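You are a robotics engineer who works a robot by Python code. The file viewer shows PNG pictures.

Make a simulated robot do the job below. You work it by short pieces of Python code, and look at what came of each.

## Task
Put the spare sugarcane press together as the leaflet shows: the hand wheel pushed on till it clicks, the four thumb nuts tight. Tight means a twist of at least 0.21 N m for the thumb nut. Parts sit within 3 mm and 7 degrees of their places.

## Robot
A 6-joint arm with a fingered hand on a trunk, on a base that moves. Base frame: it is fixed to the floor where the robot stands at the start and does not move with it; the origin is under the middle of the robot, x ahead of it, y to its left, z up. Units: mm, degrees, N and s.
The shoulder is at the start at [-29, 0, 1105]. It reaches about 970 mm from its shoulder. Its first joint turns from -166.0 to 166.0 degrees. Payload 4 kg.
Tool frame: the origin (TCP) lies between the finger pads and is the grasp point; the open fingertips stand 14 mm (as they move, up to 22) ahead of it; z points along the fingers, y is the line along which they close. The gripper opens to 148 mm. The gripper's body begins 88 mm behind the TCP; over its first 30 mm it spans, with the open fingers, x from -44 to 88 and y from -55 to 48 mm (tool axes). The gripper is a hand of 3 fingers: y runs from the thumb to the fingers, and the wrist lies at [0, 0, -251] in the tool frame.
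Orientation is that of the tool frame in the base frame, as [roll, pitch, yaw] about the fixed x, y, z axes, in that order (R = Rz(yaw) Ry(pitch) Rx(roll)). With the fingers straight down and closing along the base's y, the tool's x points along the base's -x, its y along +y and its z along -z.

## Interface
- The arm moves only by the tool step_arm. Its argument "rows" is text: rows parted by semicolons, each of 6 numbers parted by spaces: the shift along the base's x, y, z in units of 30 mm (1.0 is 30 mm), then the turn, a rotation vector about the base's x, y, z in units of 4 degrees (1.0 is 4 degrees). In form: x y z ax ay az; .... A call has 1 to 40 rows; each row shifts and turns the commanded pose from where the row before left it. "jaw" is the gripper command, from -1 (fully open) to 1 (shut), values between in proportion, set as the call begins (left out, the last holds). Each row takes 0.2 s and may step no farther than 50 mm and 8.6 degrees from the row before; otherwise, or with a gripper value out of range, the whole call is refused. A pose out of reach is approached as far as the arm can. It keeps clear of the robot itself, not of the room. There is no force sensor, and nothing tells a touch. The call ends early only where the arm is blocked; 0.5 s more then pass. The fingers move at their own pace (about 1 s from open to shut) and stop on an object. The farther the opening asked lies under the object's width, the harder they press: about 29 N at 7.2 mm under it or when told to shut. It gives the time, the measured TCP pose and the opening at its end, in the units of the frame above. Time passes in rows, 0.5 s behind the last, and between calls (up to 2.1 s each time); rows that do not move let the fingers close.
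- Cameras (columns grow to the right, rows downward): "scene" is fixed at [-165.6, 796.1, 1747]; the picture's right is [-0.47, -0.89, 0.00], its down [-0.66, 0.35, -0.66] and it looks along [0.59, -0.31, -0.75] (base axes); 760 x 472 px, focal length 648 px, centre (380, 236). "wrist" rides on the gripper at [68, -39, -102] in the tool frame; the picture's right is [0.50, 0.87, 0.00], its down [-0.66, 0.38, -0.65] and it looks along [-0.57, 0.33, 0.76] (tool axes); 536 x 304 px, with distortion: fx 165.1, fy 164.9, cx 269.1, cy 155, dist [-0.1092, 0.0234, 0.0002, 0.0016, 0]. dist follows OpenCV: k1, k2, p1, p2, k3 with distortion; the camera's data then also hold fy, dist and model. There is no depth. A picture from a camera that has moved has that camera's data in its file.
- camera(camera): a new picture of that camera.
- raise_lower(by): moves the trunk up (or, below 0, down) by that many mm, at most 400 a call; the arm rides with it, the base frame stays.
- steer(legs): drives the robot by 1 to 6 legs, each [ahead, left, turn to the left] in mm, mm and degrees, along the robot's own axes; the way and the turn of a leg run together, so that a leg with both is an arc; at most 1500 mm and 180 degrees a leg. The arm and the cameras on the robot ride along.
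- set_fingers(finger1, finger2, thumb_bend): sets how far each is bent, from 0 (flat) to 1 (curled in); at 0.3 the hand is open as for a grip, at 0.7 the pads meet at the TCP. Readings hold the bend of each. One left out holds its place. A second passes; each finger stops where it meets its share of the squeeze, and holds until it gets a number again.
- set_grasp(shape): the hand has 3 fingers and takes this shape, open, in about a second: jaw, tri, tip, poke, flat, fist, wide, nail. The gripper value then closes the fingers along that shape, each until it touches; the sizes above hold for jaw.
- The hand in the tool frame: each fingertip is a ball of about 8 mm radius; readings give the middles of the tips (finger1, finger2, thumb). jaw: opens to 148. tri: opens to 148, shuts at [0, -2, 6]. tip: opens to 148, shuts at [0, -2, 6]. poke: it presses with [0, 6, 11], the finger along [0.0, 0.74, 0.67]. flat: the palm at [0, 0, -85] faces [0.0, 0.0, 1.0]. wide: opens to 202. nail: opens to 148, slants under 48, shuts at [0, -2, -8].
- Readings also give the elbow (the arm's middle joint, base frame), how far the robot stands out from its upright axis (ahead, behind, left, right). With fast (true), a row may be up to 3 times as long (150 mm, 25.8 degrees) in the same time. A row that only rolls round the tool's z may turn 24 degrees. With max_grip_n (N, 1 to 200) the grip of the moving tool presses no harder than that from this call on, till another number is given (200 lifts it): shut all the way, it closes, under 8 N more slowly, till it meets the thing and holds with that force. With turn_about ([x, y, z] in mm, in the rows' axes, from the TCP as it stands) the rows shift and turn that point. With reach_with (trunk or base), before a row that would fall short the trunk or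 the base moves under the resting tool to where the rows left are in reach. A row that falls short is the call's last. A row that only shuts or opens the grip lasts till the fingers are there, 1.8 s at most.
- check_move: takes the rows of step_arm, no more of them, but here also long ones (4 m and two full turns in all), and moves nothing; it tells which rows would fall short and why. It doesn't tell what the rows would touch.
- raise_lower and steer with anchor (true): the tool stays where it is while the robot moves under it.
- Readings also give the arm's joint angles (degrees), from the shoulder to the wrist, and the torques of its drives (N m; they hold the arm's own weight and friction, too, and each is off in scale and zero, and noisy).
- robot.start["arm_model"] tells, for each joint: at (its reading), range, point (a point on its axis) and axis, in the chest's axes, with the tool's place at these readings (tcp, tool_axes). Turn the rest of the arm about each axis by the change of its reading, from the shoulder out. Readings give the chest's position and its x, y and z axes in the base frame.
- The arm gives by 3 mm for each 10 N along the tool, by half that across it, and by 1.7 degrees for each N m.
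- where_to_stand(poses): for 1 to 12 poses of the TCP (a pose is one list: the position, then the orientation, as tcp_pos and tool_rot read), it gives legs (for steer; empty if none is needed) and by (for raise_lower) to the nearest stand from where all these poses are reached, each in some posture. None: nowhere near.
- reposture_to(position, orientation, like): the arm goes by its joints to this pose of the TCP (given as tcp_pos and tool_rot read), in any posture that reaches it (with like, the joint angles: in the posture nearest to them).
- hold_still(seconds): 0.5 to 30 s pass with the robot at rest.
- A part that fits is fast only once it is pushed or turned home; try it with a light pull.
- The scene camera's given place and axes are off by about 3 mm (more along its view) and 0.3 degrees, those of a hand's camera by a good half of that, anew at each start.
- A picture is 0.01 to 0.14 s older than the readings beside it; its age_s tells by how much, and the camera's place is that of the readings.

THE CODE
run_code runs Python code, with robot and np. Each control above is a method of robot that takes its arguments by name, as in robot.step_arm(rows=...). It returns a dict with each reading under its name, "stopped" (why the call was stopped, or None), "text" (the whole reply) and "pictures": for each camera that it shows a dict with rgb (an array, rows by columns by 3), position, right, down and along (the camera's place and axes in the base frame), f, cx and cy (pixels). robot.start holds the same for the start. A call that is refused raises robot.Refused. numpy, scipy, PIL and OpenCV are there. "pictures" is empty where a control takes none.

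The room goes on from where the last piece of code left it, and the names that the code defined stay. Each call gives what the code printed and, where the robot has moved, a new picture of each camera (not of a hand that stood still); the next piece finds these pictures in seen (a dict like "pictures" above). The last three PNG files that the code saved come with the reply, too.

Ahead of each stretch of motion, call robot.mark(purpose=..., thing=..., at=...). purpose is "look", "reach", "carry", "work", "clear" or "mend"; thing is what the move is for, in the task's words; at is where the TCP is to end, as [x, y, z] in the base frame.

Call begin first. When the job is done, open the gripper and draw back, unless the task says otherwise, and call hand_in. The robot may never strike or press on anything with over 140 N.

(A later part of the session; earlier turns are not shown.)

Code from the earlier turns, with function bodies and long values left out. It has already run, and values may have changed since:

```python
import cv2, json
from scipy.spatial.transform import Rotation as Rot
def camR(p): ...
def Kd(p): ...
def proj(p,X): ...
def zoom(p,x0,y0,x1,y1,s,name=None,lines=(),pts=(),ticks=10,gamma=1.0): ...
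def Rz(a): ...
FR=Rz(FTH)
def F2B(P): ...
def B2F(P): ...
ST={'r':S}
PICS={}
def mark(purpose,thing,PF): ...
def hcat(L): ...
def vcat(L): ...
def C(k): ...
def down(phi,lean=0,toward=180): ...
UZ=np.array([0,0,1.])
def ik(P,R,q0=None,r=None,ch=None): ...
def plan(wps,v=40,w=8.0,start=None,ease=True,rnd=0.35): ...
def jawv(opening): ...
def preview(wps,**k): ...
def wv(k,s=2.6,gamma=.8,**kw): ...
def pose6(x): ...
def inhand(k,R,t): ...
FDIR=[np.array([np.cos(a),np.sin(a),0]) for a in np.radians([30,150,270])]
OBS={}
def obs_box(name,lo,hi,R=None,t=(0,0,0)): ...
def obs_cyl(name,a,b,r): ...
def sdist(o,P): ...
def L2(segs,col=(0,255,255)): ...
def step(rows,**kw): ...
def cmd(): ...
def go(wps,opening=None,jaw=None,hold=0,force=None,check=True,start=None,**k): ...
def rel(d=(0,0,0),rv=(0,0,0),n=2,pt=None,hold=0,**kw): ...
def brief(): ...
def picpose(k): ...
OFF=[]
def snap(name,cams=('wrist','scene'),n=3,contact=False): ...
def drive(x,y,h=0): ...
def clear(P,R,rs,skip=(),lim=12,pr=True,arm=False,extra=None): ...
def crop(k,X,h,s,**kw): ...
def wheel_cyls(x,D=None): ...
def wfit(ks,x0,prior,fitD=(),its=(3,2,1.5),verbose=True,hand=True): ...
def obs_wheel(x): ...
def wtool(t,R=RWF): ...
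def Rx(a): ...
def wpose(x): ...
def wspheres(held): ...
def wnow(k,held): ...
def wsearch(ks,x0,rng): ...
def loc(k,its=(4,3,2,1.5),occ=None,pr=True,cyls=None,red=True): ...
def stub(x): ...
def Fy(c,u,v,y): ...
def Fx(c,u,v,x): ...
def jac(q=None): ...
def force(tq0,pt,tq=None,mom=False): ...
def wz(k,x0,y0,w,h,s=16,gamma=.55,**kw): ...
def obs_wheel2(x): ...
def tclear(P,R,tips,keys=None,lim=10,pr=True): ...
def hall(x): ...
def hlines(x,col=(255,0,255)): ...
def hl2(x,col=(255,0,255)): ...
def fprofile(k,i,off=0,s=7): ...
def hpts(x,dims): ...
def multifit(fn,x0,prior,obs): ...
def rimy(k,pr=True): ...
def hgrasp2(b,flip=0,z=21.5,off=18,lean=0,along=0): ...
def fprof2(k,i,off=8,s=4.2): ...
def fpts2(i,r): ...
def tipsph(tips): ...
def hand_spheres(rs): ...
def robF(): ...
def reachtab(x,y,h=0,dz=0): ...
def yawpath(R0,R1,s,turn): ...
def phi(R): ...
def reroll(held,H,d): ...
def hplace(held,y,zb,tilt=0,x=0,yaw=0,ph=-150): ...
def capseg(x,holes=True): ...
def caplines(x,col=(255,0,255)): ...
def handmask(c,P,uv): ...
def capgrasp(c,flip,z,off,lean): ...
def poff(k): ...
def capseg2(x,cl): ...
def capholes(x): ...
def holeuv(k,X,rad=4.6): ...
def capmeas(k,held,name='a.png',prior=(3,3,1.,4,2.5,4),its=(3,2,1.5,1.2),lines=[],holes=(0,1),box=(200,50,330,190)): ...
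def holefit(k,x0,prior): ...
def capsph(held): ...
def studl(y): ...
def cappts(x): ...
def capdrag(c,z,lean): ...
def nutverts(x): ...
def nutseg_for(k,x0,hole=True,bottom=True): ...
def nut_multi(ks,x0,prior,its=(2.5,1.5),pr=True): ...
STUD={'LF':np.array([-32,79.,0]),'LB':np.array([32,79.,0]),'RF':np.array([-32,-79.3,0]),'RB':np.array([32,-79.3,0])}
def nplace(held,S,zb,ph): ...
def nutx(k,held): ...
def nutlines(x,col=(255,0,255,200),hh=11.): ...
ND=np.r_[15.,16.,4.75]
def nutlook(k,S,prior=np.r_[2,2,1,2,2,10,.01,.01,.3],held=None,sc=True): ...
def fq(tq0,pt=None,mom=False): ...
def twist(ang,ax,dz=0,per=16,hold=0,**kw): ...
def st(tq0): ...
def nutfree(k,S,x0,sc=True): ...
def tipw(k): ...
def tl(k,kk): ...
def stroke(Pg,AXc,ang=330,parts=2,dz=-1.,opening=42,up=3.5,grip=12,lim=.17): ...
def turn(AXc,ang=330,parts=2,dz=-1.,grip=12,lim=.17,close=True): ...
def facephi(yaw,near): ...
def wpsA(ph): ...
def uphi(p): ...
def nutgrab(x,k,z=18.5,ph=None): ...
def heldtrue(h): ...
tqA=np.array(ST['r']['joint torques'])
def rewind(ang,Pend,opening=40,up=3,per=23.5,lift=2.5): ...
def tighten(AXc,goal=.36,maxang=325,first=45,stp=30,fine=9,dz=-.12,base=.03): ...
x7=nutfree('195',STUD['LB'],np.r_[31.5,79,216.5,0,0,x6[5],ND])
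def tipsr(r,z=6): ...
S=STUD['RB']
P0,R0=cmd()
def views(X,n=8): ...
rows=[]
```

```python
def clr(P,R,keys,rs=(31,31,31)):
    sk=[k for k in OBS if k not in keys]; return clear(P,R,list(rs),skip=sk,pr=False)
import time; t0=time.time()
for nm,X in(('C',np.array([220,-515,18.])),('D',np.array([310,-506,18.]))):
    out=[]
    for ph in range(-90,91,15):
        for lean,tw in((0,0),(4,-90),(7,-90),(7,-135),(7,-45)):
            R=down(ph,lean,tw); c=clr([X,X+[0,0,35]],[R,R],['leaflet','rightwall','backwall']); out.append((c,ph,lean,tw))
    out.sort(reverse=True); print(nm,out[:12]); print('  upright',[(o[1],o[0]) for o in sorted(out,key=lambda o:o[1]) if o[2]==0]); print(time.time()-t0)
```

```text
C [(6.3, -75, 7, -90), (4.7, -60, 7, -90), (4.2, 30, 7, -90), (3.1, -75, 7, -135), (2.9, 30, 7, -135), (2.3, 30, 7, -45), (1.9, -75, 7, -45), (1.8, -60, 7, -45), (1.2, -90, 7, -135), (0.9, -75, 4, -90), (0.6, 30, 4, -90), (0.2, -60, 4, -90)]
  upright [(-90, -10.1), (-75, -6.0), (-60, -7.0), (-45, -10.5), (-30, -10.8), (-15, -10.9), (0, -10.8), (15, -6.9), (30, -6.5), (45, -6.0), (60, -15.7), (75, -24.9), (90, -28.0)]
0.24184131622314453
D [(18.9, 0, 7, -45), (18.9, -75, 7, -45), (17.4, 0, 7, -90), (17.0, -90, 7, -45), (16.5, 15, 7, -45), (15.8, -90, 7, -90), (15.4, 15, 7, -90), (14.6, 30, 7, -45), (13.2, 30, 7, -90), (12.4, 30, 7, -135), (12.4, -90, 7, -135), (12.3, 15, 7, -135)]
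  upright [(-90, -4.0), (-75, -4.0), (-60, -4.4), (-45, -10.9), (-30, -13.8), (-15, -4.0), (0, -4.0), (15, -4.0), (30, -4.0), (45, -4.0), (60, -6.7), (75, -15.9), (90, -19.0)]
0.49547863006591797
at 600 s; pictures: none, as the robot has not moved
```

```python
N,Q,rad=hand_spheres(31); print([(n,q.round().tolist(),float(r)) for n,q,r in zip(N,Q,rad) if n[:2] not in('f1','f2','th')])
K3=['leaflet','rightwall','backwall']; sk=[k for k in OBS if k not in K3]
for nm,X in(('C',np.array([220,-515,21.])),):
    out=[]
    for ph in range(-30,46,10):
        for lean in(8,11,14):
            for tw in(-135,-115,-90,-60):
                R=down(ph,lean,tw); c=clr([X,X+[0,0,35]],[R,R],K3); out.append((c,ph,lean,tw))
    out.sort(reverse=True); print(nm,out[:14])
    for c,ph,lean,tw in out[:3]+[o for o in out if o[2]==11][:3]+[o for o in out if o[2]==8][:2]:
        R=down(ph,lean,tw); print(ph,lean,tw,end=' '); clear([X,X+[0,0,35]],[R,R],[31]*3,skip=sk,lim=40)
```

```text
[('body', [36.0, 0.0, -100.0], 13.0), ('body', [36.0, 0.0, -115.0], 13.0), ('body', [26.0, 0.0, -135.0], 13.0), ('body', [24.0, 0.0, -160.0], 13.0), ('body', [24.0, 0.0, -185.0], 13.0), ('body', [34.0, 12.0, -100.0], 13.0), ('body', [34.0, 12.0, -115.0], 13.0), ('body', [24.0, 9.0, -135.0], 13.0), ('body', [23.0, 8.0, -160.0], 13.0), ('body', [23.0, 8.0, -185.0], 13.0), ('body', [28.0, 23.0, -100.0], 13.0), ('body', [28.0, 23.0, -115.0], 13.0), ('body', [20.0, 17.0, -135.0], 13.0), ('body', [18.0, 15.0, -160.0], 13.0), ('body', [18.0, 15.0, -185.0], 13.0), ('body', [18.0, 31.0, -100.0], 13.0), ('body', [18.0, 31.0, -115.0], 13.0), ('body', [13.0, 23.0, -135.0], 13.0), ('body', [12.0, 21.0, -160.0], 13.0), ('body', [12.0, 21.0, -185.0], 13.0), ('body', [6.0, 35.0, -100.0], 13.0), ('body', [6.0, 35.0, -115.0],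 13.0), ('body', [5.0, 26.0, -135.0], 13.0), ('body', [4.0, 24.0, -160.0], 13.0), ('body', [4.0, 24.0, -185.0], 13.0), ('body', [-6.0, 35.0, -100.0], 13.0), ('body', [-6.0, 35.0, -115.0], 13.0), ('body', [-5.0, 26.0, -135.0], 13.0), ('body', [-4.0, 24.0, -160.0], 13.0), ('body', [-4.0, 24.0, -185.0], 13.0), ('body', [-18.0, 31.0, -100.0], 13.0), ('body', [-18.0, 31.0, -115.0], 13.0), ('body', [-13.0, 23.0, -135.0], 13.0), ('body', [-12.0, 21.0, -160.0], 13.0), ('body', [-12.0, 21.0, -185.0], 13.0), ('body', [-28.0, 23.0, -100.0], 13.0), ('body', [-28.0, 23.0, -115.0], 13.0), ('body', [-20.0, 17.0, -135.0], 13.0), ('body', [-18.0, 15.0, -160.0], 13.0), ('body', [-18.0, 15.0, -185.0], 13.0), ('body', [-34.0, 12.0, -100.0], 13.0), ('body', [-34.0, 12.0, -115.0], 13.0), ('body', [-24.0, 9.0, -135.0], 13.0), ('body', [-23.0, 8.0, -160.0], 13.0), ('body', [-23.0, 8.0, -185.0], 13.0), ('body', [-36.0, 0.0, -100.0], 13.0), ('body', [-36.0, 0.0, -115.0], 13.0), ('body', [-26.0, 0.0, -135.0], 13.0), ('body', [-24.0, 0.0, -160.0], 13.0), ('body', [-24.0, 0.0, -185.0], 13.0), ('body', [-34.0, -12.0, -100.0], 13.0), ('body', [-34.0, -12.0, -115.0], 13.0), ('body', [-24.0, -9.0, -135.0], 13.0), ('body', [-23.0, -8.0, -160.0], 13.0), ('body', [-23.0, -8.0, -185.0], 13.0), ('body', [-28.0, -23.0, -100.0], 13.0), ('body', [-28.0, -23.0, -115.0], 13.0), ('body', [-20.0, -17.0, -135.0], 13.0), ('body', [-18.0, -15.0, -160.0], 13.0), ('body', [-18.0, -15.0, -185.0], 13.0), ('body', [-18.0, -31.0, -100.0], 13.0), ('body', [-18.0, -31.0, -115.0], 13.0), ('body', [-13.0, -23.0, -135.0], 13.0), ('body', [-12.0, -21.0, -160.0], 13.0), ('body', [-12.0, -21.0, -185.0], 13.0), ('body', [-6.0, -35.0, -100.0], 13.0), ('body', [-6.0, -35.0, -115.0], 13.0), ('body', [-5.0, -26.0, -135.0], 13.0), ('body',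 [-4.0, -24.0, -160.0], 13.0), ('body', [-4.0, -24.0, -185.0], 13.0), ('body', [6.0, -35.0, -100.0], 13.0), ('body', [6.0, -35.0, -115.0], 13.0), ('body', [5.0, -26.0, -135.0], 13.0), ('body', [4.0, -24.0, -160.0], 13.0), ('body', [4.0, -24.0, -185.0], 13.0), ('body', [18.0, -31.0, -100.0], 13.0), ('body', [18.0, -31.0, -115.0], 13.0), ('body', [13.0, -23.0, -135.0], 13.0), ('body', [12.0, -21.0, -160.0], 13.0), ('body', [12.0, -21.0, -185.0], 13.0), ('body', [28.0, -23.0, -100.0], 13.0), ('body', [28.0, -23.0, -115.0], 13.0), ('body', [20.0, -17.0, -135.0], 13.0), ('body', [18.0, -15.0, -160.0], 13.0), ('body', [18.0, -15.0, -185.0], 13.0), ('body', [34.0, -12.0, -100.0], 13.0), ('body', [34.0, -12.0, -115.0], 13.0), ('body', [24.0, -9.0, -135.0], 13.0), ('body', [23.0, -8.0, -160.0], 13.0), ('body', [23.0, -8.0, -185.0], 13.0), ('palm', [-18.0, -18.0, -98.0], 13.0), ('palm', [-18.0, 0.0, -98.0], 13.0), ('palm', [-18.0, 18.0, -98.0], 13.0), ('palm', [0.0, -18.0, -98.0], 13.0), ('palm', [0.0, 0.0, -98.0], 13.0), ('palm', [0.0, 18.0, -98.0], 13.0), ('palm', [18.0, -18.0, -98.0], 13.0), ('palm', [18.0, 0.0, -98.0], 13.0), ('palm', [18.0, 18.0, -98.0], 13.0), ('cam', [48.0, -28.0, -112.0], 8.0), ('cam', [59.0, -34.0, -112.0], 8.0), ('cam', [73.0, -42.0, -105.0], 13.0), ('cam', [80.0, -46.0, -116.0], 13.0), ('cam', [69.0, -40.0, -134.0], 5.0), ('wrist', [-0.0, -0.0, -215.0], 38.0), ('wrist', [-0.0, -0.0, -251.0], 38.0)]
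C [(4.9, 30, 8, -135), (4.1, 20, 8, -90), (4.0, 30, 8, -60), (4.0, 30, 8, -115), (3.6, 20, 11, -135), (3.6, 20, 8, -115), (3.5, 30, 11, -135), (3.5, 20, 8, -60), (2.6, 20, 8, -135), (2.3, 30, 8, -90), (-2.5, 30, 11, -60), (-2.5, 20, 11, -60), (-2.5, 10, 11, -60), (-3.2, 10, 8, -90)]
30 8 -135 clear: [('leaflet', 4.9, 'body', 0), ('rightwall', 5.2, 'thp', 1)]
20 8 -90 clear: [('leaflet', 4.1, 'f1m', 0), ('rightwall', 4.1, 'wrist', 1)]
30 8 -60 clear: [('rightwall', 4.0, 'cam', 0), ('leaflet', 6.1, 'body', 0)]
20 11 -135 clear: [('leaflet', 3.6, 'f1m', 0), ('rightwall', 5.0, 'thp', 1)]
30 11 -135 clear: [('rightwall', 3.5, 'cam', 0), ('leaflet', 10.0, 'body', 0)]
30 11 -60 clear: [('rightwall', -2.5, 'wrist', 0), ('leaflet', 10.6, 'body', 0)]
30 8 -135 clear: [('leaflet', 4.9, 'body', 0), ('rightwall', 5.2, 'thp', 1)]
20 8 -90 clear: [('leaflet', 4.1, 'f1m', 0), ('rightwall', 4.1, 'wrist', 1)]
at 600 s; pictures: none, as the robot has not moved
```

```python
def clr3(P,R,r=27):
    N,Q,rad=hand_spheres(r); P=np.atleast_2d(P); R=np.array(R).reshape(-1,3,3); X=(P[:,None]+np.einsum('nij,kj->nki',R,Q)).reshape(-1,3); rr=np.tile(rad,len(P))
    return [float((sdist(OBS[k],X)-rr).min()) for k in('leaflet','rightwall')]
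XC=np.array([220,-515,21.]); out=[]
for ph in range(14,38,3):
    for lean in(7,9,11,13):
        for tw in(-170,-155,-140,-125,-110,-90):
            R=down(ph,lean,tw); c=clr3([XC,XC+[0,0,12],XC+[0,0,26]],[R]*3); out.append((round(min(c),1),ph,lean,tw,np.round(c,1).tolist()))
for L in(7,9,11,13): print(sorted([o for o in out if o[2]==L],reverse=True)[:4])
R=down(26,11,-140)
for d in[(0,0,30),(-10,0,40),(-20,0,50),(-30,0,60),(-50,0,75),(-70,0,90),(0,0,60),(0,0,90),(0,0,120)]: print(d,np.round(clr3([XC+d],[R]),1))
```

```text
[(6.5, 26, 7, -90, [6.5, 7.2]), (6.3, 23, 7, -90, [6.3, 7.5]), (6.3, 23, 7, -110, [6.3, 7.7]), (5.8, 26, 7, -110, [5.8, 7.4])]
[(6.8, 26, 9, -125, [7.7, 6.8]), (6.8, 23, 9, -125, [6.9, 6.8]), (5.8, 29, 9, -140, [5.8, 7.7]), (5.6, 26, 9, -140, [5.6, 7.9])]
[(7.2, 26, 11, -140, [8.8, 7.2]), (6.6, 23, 11, -140, [6.6, 7.5]), (6.4, 29, 11, -155, [6.4, 8.4]), (6.2, 29, 11, -140, [9.1, 6.2])]
[(7.9, 29, 13, -155, [8.9, 7.9]), (7.9, 26, 13, -155, [7.9, 8.1]), (5.7, 23, 13, -155, [5.7, 8.4]), (5.2, 32, 13, -155, [8.4, 5.2])]
(0, 0, 30) [10.2  7.2]
(-10, 0, 40) [13.9  7.2]
(-20, 0, 50) [17.1  7.2]
(-30, 0, 60) [14.2  7.2]
(-50, 0, 75) [17.3  7.2]
(-70, 0, 90) [32.5  7.2]
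(0, 0, 60) [14.1  7.2]
(0, 0, 90) [16.6  7.2]
(0, 0, 120) [14.2  7.2]
at 600 s; pictures: none, as the robot has not moved
```

```python
P0,R0=cmd(); RC=down(25,8,-115); Ppre=np.array([135,-503,105.]); tu=25-phi(R0)
wps=[(np.r_[70,-400,240],yawpath(R0,RC,.6,tu),40),(Ppre,RC,28)]
P,R=plan(wps,start=cmd(),w=8.3); clear(P,R,[27]*3,lim=45); preview(wps,start=cmd(),w=8.3)
print(ik(XC,RC,q0=[30,40,0,80,0,40,-50])); clear([XC],[RC],[27]*3,lim=40)
mark('reach','thumb nut',XC)
go(wps,w=8.3,opening=38); brief(); snap('199')
def envl(yw=-592,ye=-473):
    return L2([[(60,yw,0),(417,yw,0),(417,yw,200)],[(156,ye,0),(156+.546*262,ye,262)]],(255,0,255))
wv('199_w',lines=envl()+nutlines(np.r_[220,-515,2,0,0,0,ND])).save('a.png')
zoom(C('199_s'),380,0,560,160,6,lines=envl()+nutlines(np.r_[220,-515,2,0,0,0,ND])).save('b.png')
```

```text
clear: [('rightwall', 19.2, 'thp', 16), ('leaflet', 33.9, 'f2d', 16)]
16 rows; qmin [   6.4   -8.9    0.    91.8    1.2   44.1 -136.2] qmax [ 38.5  38.6   0.  122.3  18.3  58.1  -1.4] end [  38.5   38.6    0.    91.8   18.3   46.2 -136.2] err 0.0
(array([  34. ,   56.6,    0. ,   69.1,   16.8,   49.6, -129.7]), 2.6311311983626885e-13)
clear: [('table', -0.1, 'thd', 0), ('leaflet', 7.2, 'body', 0), ('rightwall', 7.2, 'thp', 0), ('foot', 17.7, 'f1d', 0)]
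t 603.5 tcp [ 135.  -500.7  103. ] -cmd [ 0.   2.3 -2. ] [ 0.3  0.  -0. ] phi 24.7 tilt [3.4 7.5] w 36.7 
  tq [0.87, -20.18, 0.19, -5.5, 0.24, 0.04, 0.07] tips [[22.6, 13.3, 5.6], [-24.0, 14.3, 6.2], [0.7, -27.1, 6.0]]
at 604 s; pictures: scene, wrist, a.png, b.png
```

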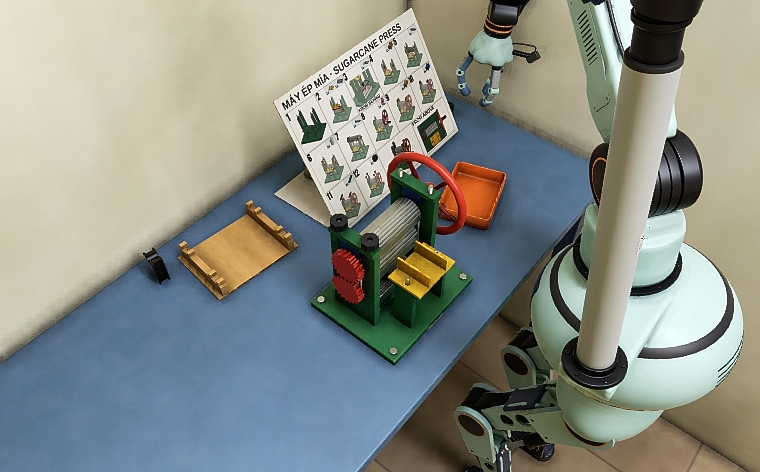

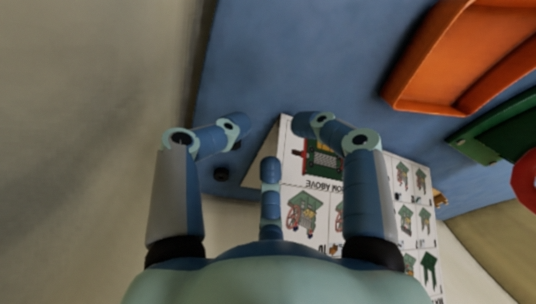

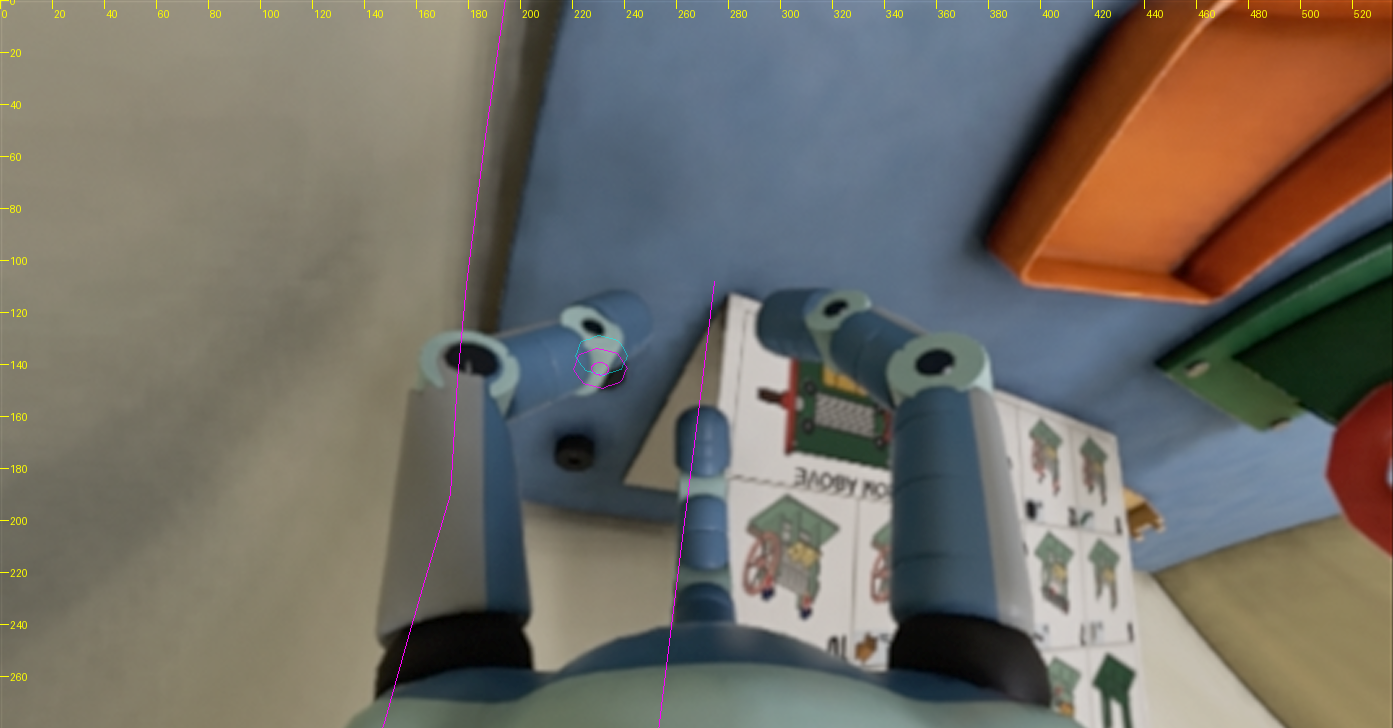

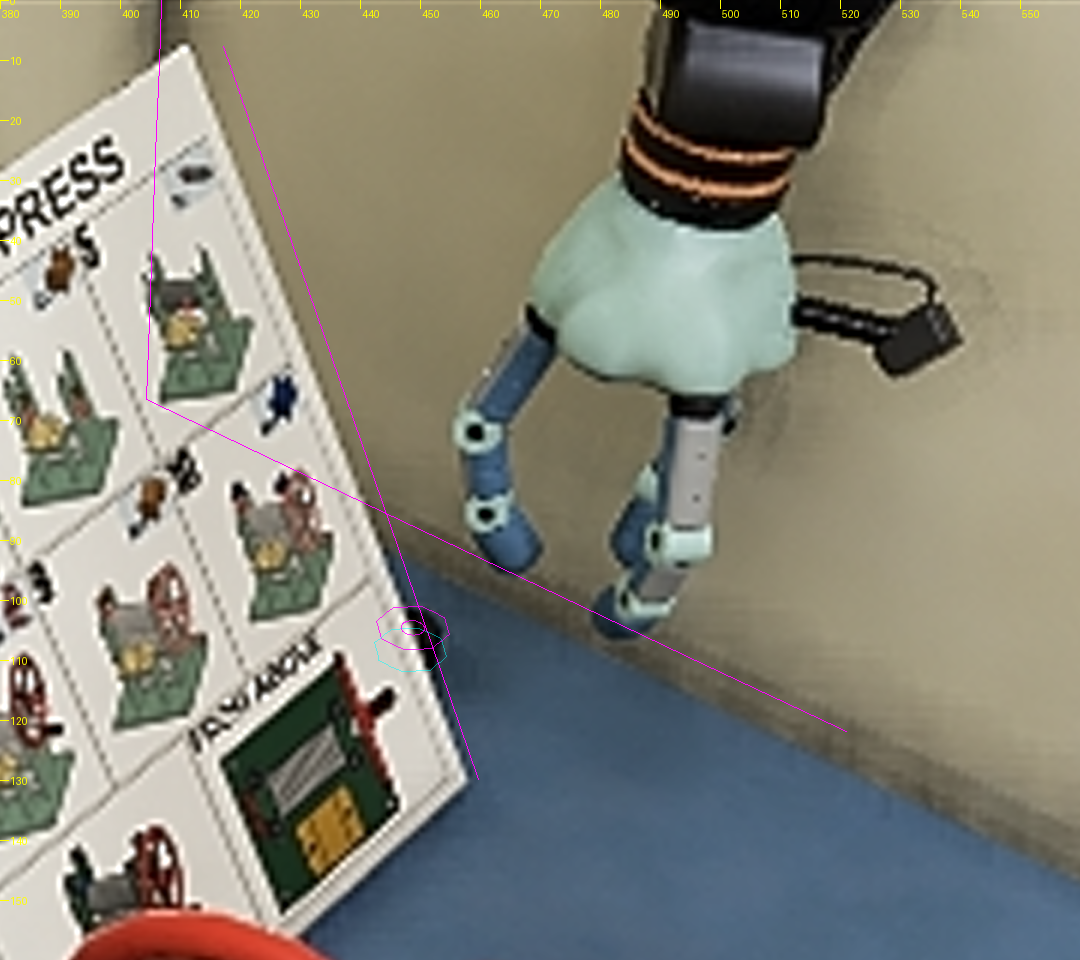

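```python
hcat([zoom(C('199_w'),205,100,295,200,7,gamma=.7),zoom(C('198_w'),265,160,355,260,7,gamma=.9)]).save('a.png')
zoom(C('166_s'),560,300,760,472,5,lines=L2([[(-900,y,-760),(-200,y,-760)] for y in(-592,)],(255,0,255))).save('b.png')
print(B2F(np.array([0,0,0.])))
```

```text
[-607.9 -224.4 -759. ]
at 604 s; pictures: a.png, b.png
```

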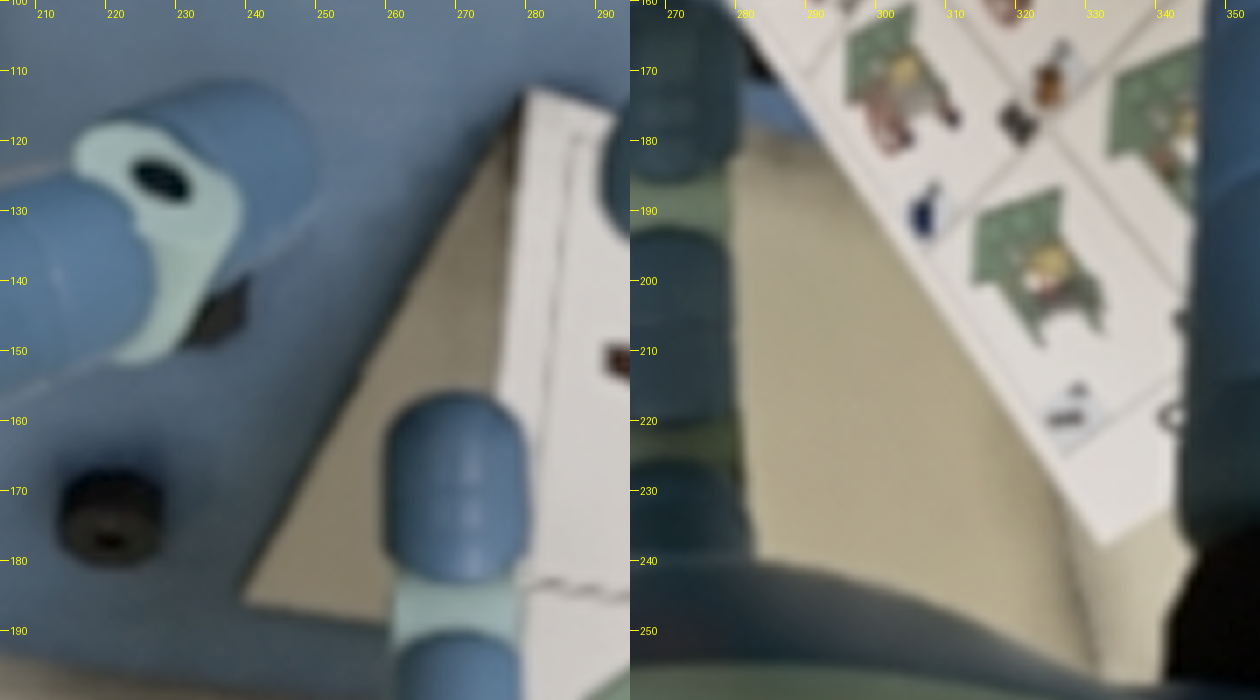

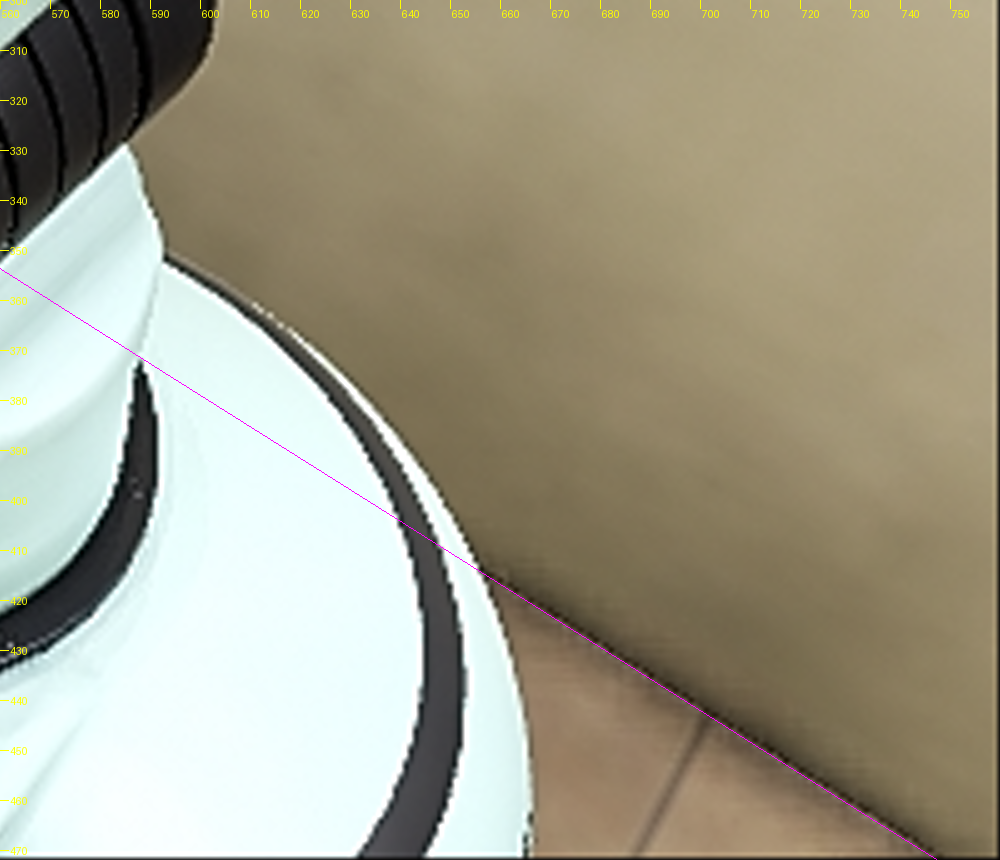

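```python
def ray(k,uv):
    c=C(k); K,d=Kd(c); n=cv2.undistortPoints(np.array([[uv]],float),K,np.array(d,float))[0,0]; v=camR(c).T@np.r_[n,1.]; return B2F(c['position']),FR.T@v/np.linalg.norm(v)
def tri(obs):
    A=np.zeros((3,3)); b=np.zeros(3); rs=[ray(*o) for o in obs]
    for o,v in rs: M=np.eye(3)-np.outer(v,v); A+=M; b+=M@o
    X=np.linalg.solve(A,b); return X,[round(float(np.linalg.norm(np.cross(X-o,v))),1) for o,v in rs]
def onz(k,uv,z): o,v=ray(k,uv); return o+v*(z-o[2])/v[2]
print('bottom',tri([('199_s',(458.2,130)),('199_w',(280.2,112.3))]),onz('199_w',(280.2,112.3),4))
print('top',tri([('199_s',(411.3,7.3)),('198_w',(332.6,238.2))]))
print('foot corner',onz('199_w',(239.3,186),2))
print('edge pt',ray('199_w',(276,156)))
print('table edge',onz('199_w',(216,5),0),onz('199_w',(193,120),0))
xd=nut_multi(['199_w','109_w','110_w'],np.r_[309,-508,2,0,0,0,ND],np.r_[5,5,3,.01,.01,25,.01,.01,.3],its=(3,2,1.5))
hcat([crop(k,np.r_[xd[:2],12],20,9,gamma=.6,ticks=0,lines=nutlines(xd)) for k in('199_w','109_w','110_w')]).save('a.png')
print('D hole',onz('199_w',(220.7,177.3),19))
```

```text
bottom (array([ 156.1, -465.5,    4.7]), [0.2, 0.2]) [ 156.7 -465.1    4. ]
top (array([ 302.3, -454.8,  269.1]), [0.8, 0.8])
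foot corner [ 352.2 -460.4    2. ]
edge pt (array([  58.3, -549.4,  196.8]), array([ 0.6,  0.4, -0.7]))
table edge [  77.1 -573.4    0. ] [ 214.  -572.8    0. ]
nut [ 311.11 -508.73    1.21    0.      0.     11.2    15.     16.      4.4 ] [(97, 0.21), (82, 0.32), (88, 0.26)]
D hole [ 309.  -508.9   19. ]
at 604 s; pictures: a.png
```

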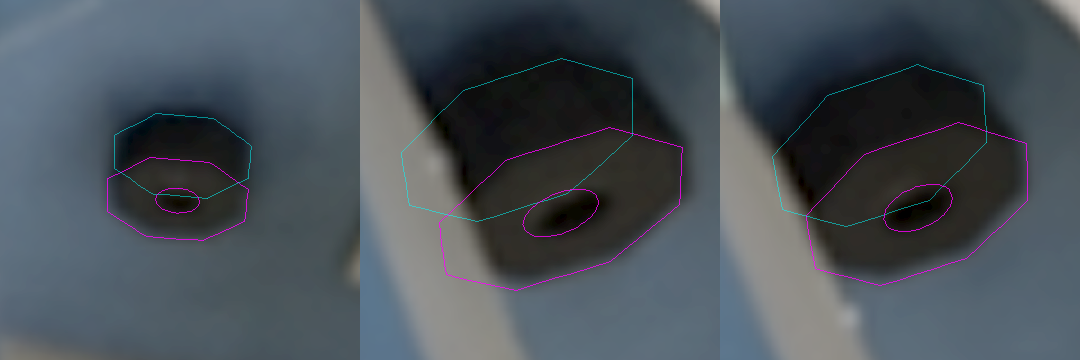

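```python
A_=np.array([156.1,-465.5,4.]); B_=np.array([302.3,-455.5,269.]); e3=(B_-A_)/np.linalg.norm(B_-A_); e2=np.array([-.03,1,0.]); e2-=e3*(e2@e3); e2/=np.linalg.norm(e2); e1=np.cross(e2,e3)
obs_box('leaflet',(0,0,0),(5,430,303),np.stack([e1,e2,e3],1),A_); obs_box('foot',(157,-465.5,0),(353,-40,3))
out=[]
for ph in range(5,41,5):
    for lean in(0,3,5):
        for tw in(-130,-110,-90,-70):
            R=down(ph,lean,tw); c=clr3([XC,XC+[0,0,12],XC+[0,0,30]],[R]*3,29); out.append((round(min(c),1),ph,lean,tw,np.round(c,1).tolist()))
for L in(0,3,5): print(sorted([o for o in out if o[2]==L],reverse=True)[:4])
RC=down(20,3.5,-100); Ph=np.r_[219,-514,54]; off=poff('199_w'); print(off)
wps=[(Ph+[-35,2,32]-off,RC,22),(Ph-off,RC,16)]
P,R=plan(wps,start=cmd(),w=8.3); clear(P+off,R,[29]*3,lim=25)
go(wps,w=8.3,opening=42); brief(); snap('200')
best=[nut_multi(['200_w'],np.r_[220,-515,2,0,0,y0,ND],np.r_[5,5,2,.01,.01,25,.01,.01,.3],its=(5,3,2,1.5)) for y0 in(0,22)]
x=best[0]; print(picpose('200_w')[0])
hcat([crop('200_w',np.r_[x[:2],8],30,9,lines=nutlines(q),gamma=.6) for q in best]).save('a.png')
```

```text
[(5.7, 30, 0, -70, [5.7, 10.0]), (5.7, 30, 0, -90, [5.7, 10.0]), (5.7, 30, 0, -110, [5.7, 10.0]), (5.7, 30, 0, -130, [5.7, 10.0])]
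[(9.3, 20, 3, -130, [9.3, 9.4]), (9.0, 20, 3, -70, [9.9, 9.0]), (9.0, 20, 3, -110, [10.1, 9.0]), (8.9, 20, 3, -90, [10.3, 8.9])]
[(8.4, 20, 5, -130, [10.9, 8.4]), (8.0, 15, 5, -90, [8.0, 8.8]), (7.9, 20, 5, -70, [11.7, 7.9]), (7.9, 20, 5, -110, [11.5, 7.9])]
[ 1.   1.5 -0.8]
clear: [('rightwall', 9.7, 'thp', 8), ('leaflet', 14.1, 'f1d', 8)]
t 605.6 tcp [ 219.6 -514.7   56.4] -cmd [1.6 0.8 1.6] [-0.1 -0.1 -0. ] phi 20.0 tilt [0.7 3.3] w 40.4 
  tq [1.58, -23.05, 0.12, -6.09, 0.19, 0.0, -0.02] tips [[24.9, 14.2, 6.2], [-25.3, 14.8, 5.6], [-0.1, -27.5, 6.7]]
nut [ 223.93 -513.51   -0.37   -0.      0.     18.5    15.     16.      4.72] [(99, 0.11)]
nut [ 223.93 -513.5    -0.38   -0.      0.     18.61   15.     16.      4.72] [(99, 0.11)]
[ 219.3 -514.6   55.4]
at 606 s; pictures: scene, wrist, a.png
```

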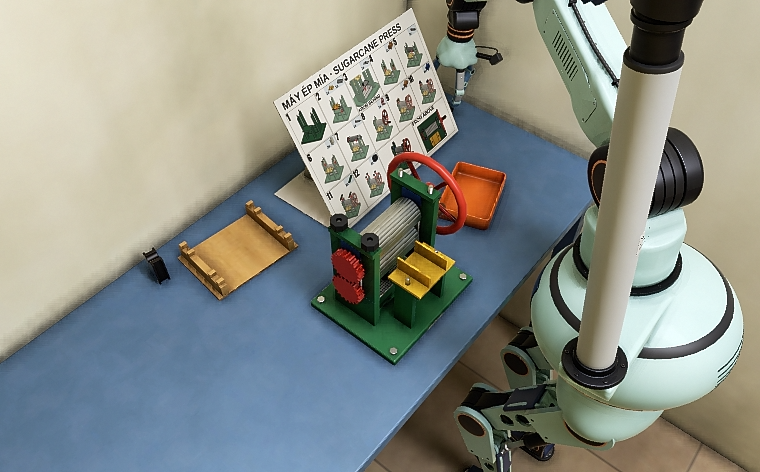

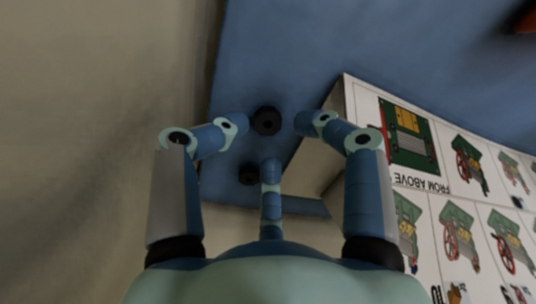

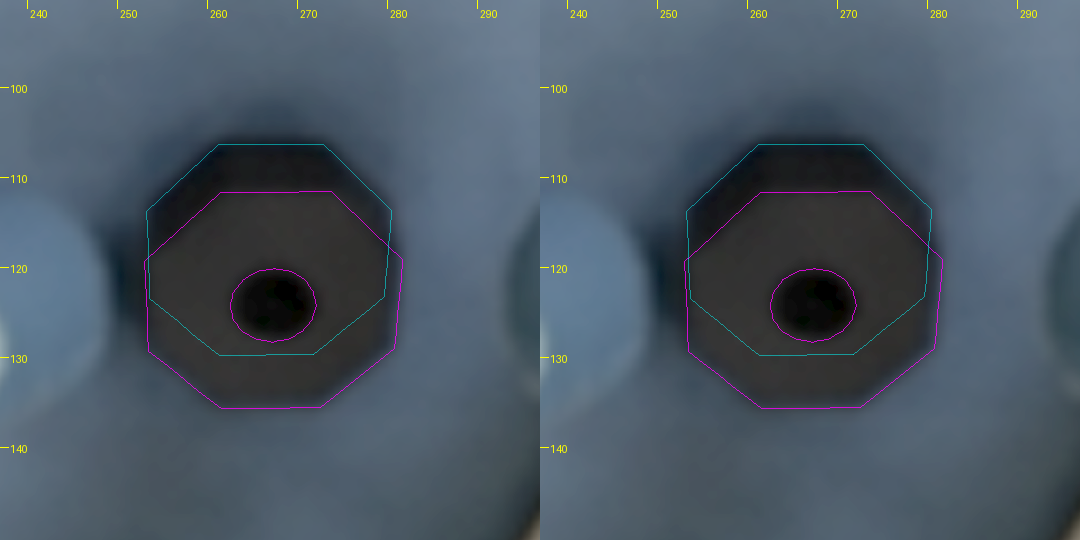

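```python
off=poff('200_w'); Pg=np.r_[x[:2]-1.0*uphi(20)[:2],18.3]-RC@[.3,.6,0]-[0,.5,0]
P,R=plan([(Pg-off,RC,14)],start=cmd()); clear(P+off,R,[28]*3,lim=25)
go([(Pg-off,RC,12)],w=8.3); tq=np.array(ST['r']['joint torques']); brief()
step(['0 0 0 0 0 0'],jaw=1,max_grip_n=12); st(tq); snap('201',contact=True)
x3=nut_multi(['201_w'],x,np.r_[5,5,2,3,3,10,.01,.01,.3],its=(4,2.5,1.5)); heldN=inhand('201_w',*pose6(x3)); print(heldN[1],Rot.from_matrix(heldN[0]).as_euler('xyz',degrees=True))
crop('201_w',np.r_[x[:2],8],40,9,lines=nutlines(x3),gamma=.6).save('a.png')
```

```text
clear: [('table', -1.0, 'thd', 4), ('rightwall', 9.3, 'thp', 4), ('leaflet', 9.8, 'f1p', 4), ('foot', 21.3, 'f1d', 4)]
t 607.0 tcp [ 223.  -515.9   18. ] -cmd [1.1 0.  0.3] [-0.1 -0.1 -0. ] phi 20.0 tilt [0.7 3.3] w 40.4 
  tq [1.15, -22.8, 0.21, -5.63, 0.07, -0.06, 0.06] tips [[24.9, 14.2, 6.2], [-25.3, 14.8, 5.6], [-0.1, -27.5, 6.7]]
t 608.4 phi 20 j7 -118.3 tq7 0.04 P [ 223.1 -515.8   17.6] -cmd [ 1.2  0.1 -0.1] F [ 0.2 -0.3 -1.4] tips r [20.9 19.9 18. ] z [5.2 6.  5. ]
nut [ 223.52 -513.55    1.38   -1.05    0.23   17.47   15.     16.      4.66] [(89, 0.1)]
[ 0.2  1.8 16.4] [176.   -1.8 152.6]
at 608 s; pictures: scene, wrist, a.png
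```

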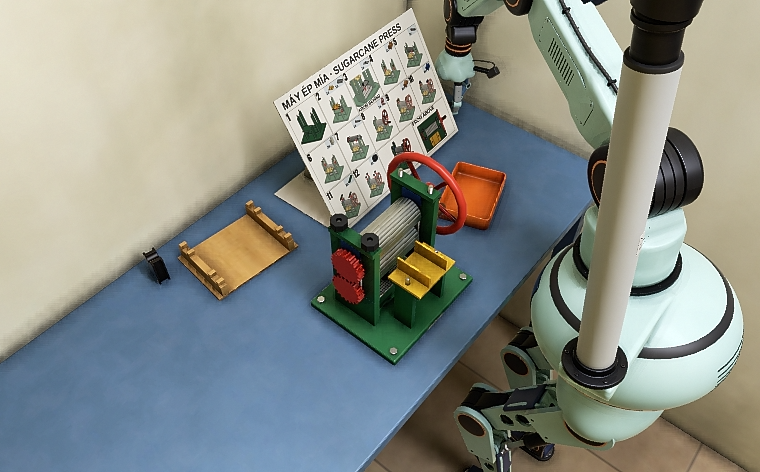

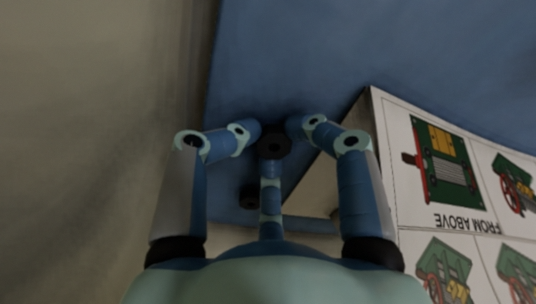

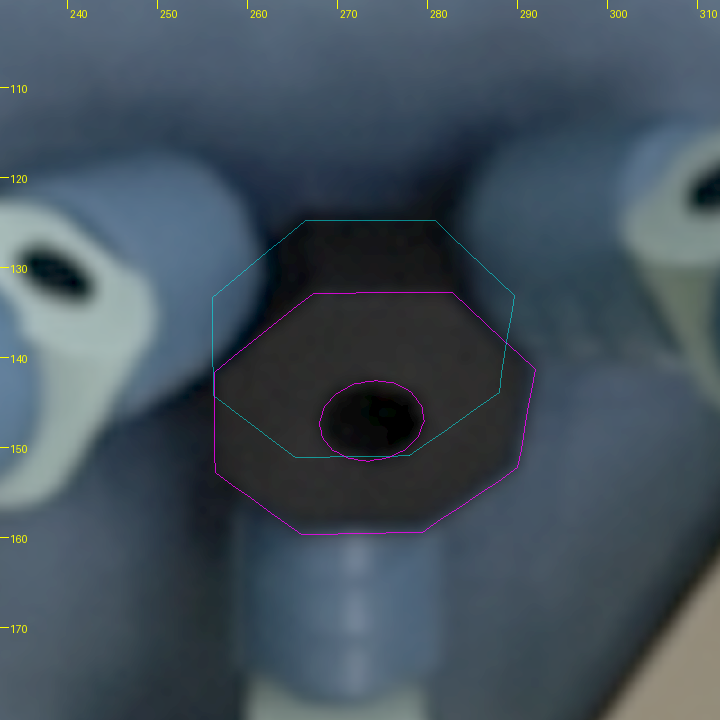

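```python
def nplace2(held,S,zb,ph):
    """nut upright, finger2 toward ph"""
    a=held[0][:,2]; R=down(ph); v=R@a; ax=np.cross(v,[0,0,1.]); R=Rot.from_rotvec(ax/max(np.linalg.norm(ax),1e-9)*np.arccos(np.clip(v[2],-1,1))).as_matrix()@R
    return np.r_[S[:2],zb]-R@held[1],R
hC=inhand('201_w',np.eye(3),x3[:3]); heldN=(hC[0]@Rz(x3[5]),hC[1])
tips=np.array(ST['r']['fingertips'])
for ph in(76,80,84,88):
    Pq,Rq=nplace2(heldtrue(heldN),STUD['RB'],220,ph); print(ph,Pq,tclear([Pq],[Rq],tips,keys=['whrim'],pr=False),tclear([Pq],[Rq],tipsr(26),keys=['whrim'],pr=False))
P0,R0=cmd(); P1,R1=nplace2(heldtrue(heldN),STUD['RB'],260,82); tu=82-phi(R0)
wps=[(P0+[-2,0,32],R0,14),(P0+[-38,3,68],R0,24),(np.r_[130,-500,125],R0,36),(np.r_[70,-330,280],yawpath(R0,R1,.6,tu),45),(P1+[5,-55,28],yawpath(R0,R1,.95,tu),40),(P1,R1,20)]
P,R=plan(wps,start=cmd(),w=8.3); clear(P,R,[21,21,21],lim=35,skip=('table','foot')); preview(wps,start=cmd(),w=8.3)
```

```text
76 [ 34.4 -80.  236.3] 4.2 -0.0
80 [ 34.4 -79.8 236.3] 5.3 1.7
84 [ 34.5 -79.7 236.3] 3.1 1.9
88 [ 34.5 -79.5 236.3] 1.0 -0.5
clear: [('leaflet', 11.8, 'body', 0), ('rightwall', 13.0, 'thp', 2), ('whrim', 21.2, 'f1d', 21), ('studRB', 31.5, 'thd', 22)]
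22 rows; qmin [ -17.1   -4.2    0.    68.     0.3   46.9 -142.9] qmax [  35.7   57.1    0.   121.3   11.2   57.7 -118.5] end [ -17.1   -1.1    0.   121.3    0.3   53.4 -125. ] err 0.0
at 608 s; pictures: none, as the robot has not moved
```

```python
P1,R1=nplace2(heldtrue(heldN),STUD['RB'],260,81); wps[-1]=(P1,R1,20)
mark('carry','thumb nut',P1-[0,0,40])
go(wps,w=8.3); brief(); OFF.clear(); snap('202'); loc('202_w'); x4=nutlook('202',STUD['RB'],prior=np.r_[2,2,1.5,3,3,10,.01,.01,.3])
crop('202_w',(32,-79.3,231),14,22,gamma=.8,lines=studl(-79.3)).save('b.png')
```

```text
t 613.2 tcp [ 36.6 -78.8 277.2] -cmd [2.1 1.  0.9] [-0.   0.1 -0.2] phi 80.8 tilt [-2.6  2.1] w 24.1 
  tq [-0.77, -9.73, 0.16, -6.21, 0.18, 0.01, -0.02] tips [[18.5, 9.7, 5.2], [-17.0, 10.3, 6.0], [-0.6, -17.7, 4.5]]
loc 202_w 135 0.49 e [0.88, -0.17, -0.05, 0.05, -0.17, -0.06] tcp [ 36.4 -79.3 276.7] -meas [-0.2 -0.4 -0.5] -cmd [2.  0.5 0.5]
nut [ 34.13 -76.87 260.36  -0.64   0.66  79.51  15.    16.     4.54] [(94, 0.09)]
in hand [-0.4  2.3 16.5]
at 613 s; pictures: scene, wrist, a.png, b.png
```

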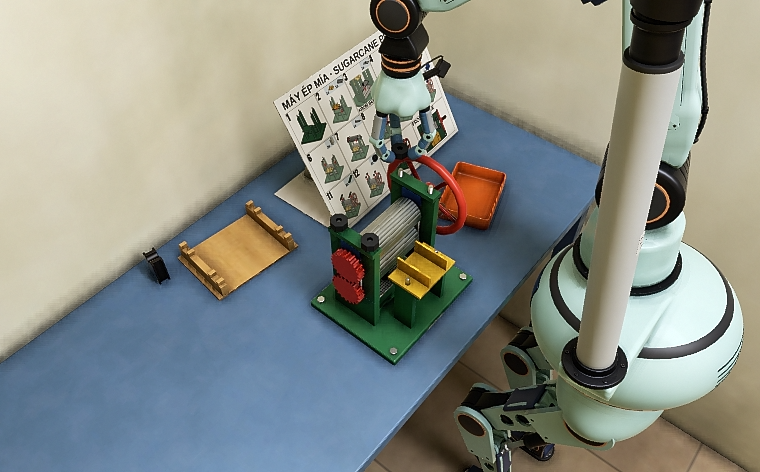

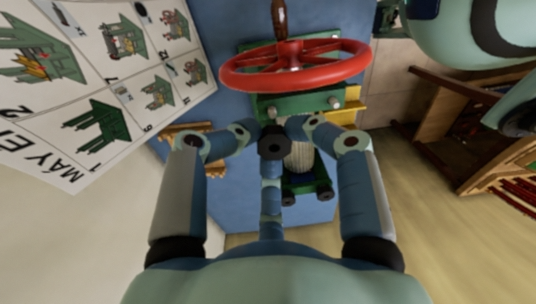

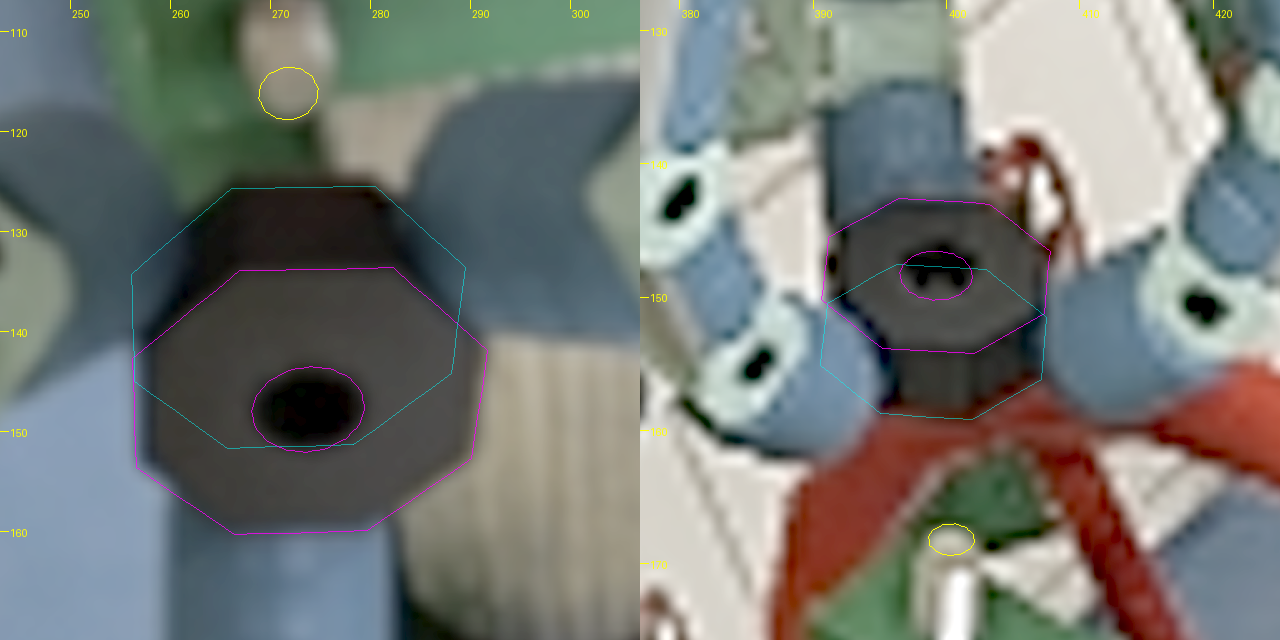

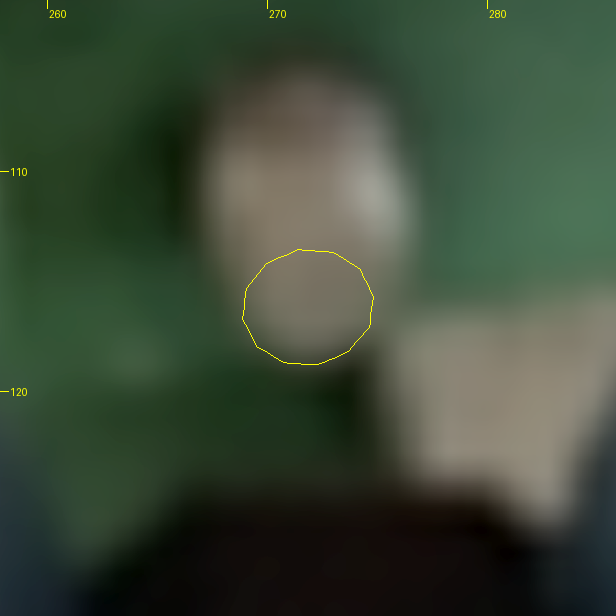

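```python
heldN=inhand('202_w',*pose6(x4)); P0,R0=cmd()
go([(P0+[-1.7,-1.6,-10],R0,10),(P0+[-1.7,-1.6,-26],R0,8)]); tqA=np.array(ST['r']['joint torques']); tqA[6]=.03; st(tqA); snap('203'); loc('203_w'); x5=nutlook('203',STUD['RB'],prior=np.r_[2,2,1.5,3,3,10,.01,.01,.3])
wv('203_w').save('b.png')
```

```text
t 614.6 phi 81 j7 -124.2 tq7 0.06 P [ 32.9 -82.6 250.2] -cmd [ 0.1 -1.2 -0.1] F [ 0.  0. -0.] tips r [19.3 20.8 17.7] z [5.1 6.3 4.5]
loc 203_w 101 0.7 e [-0.12, -0.37, -0.33, -0.09, 0.02, 0.02] tcp [ 34.3 -81.7 250. ] -meas [ 1.4  0.9 -0.2] -cmd [ 1.5 -0.3 -0.3]
nut [ 32.19 -79.08 233.39  -1.08   0.83  78.74  15.    16.     4.61] [(93, 0.07)]
in hand [-0.7  2.3 16.7]
at 615 s; pictures: scene, wrist, a.png, b.png
```

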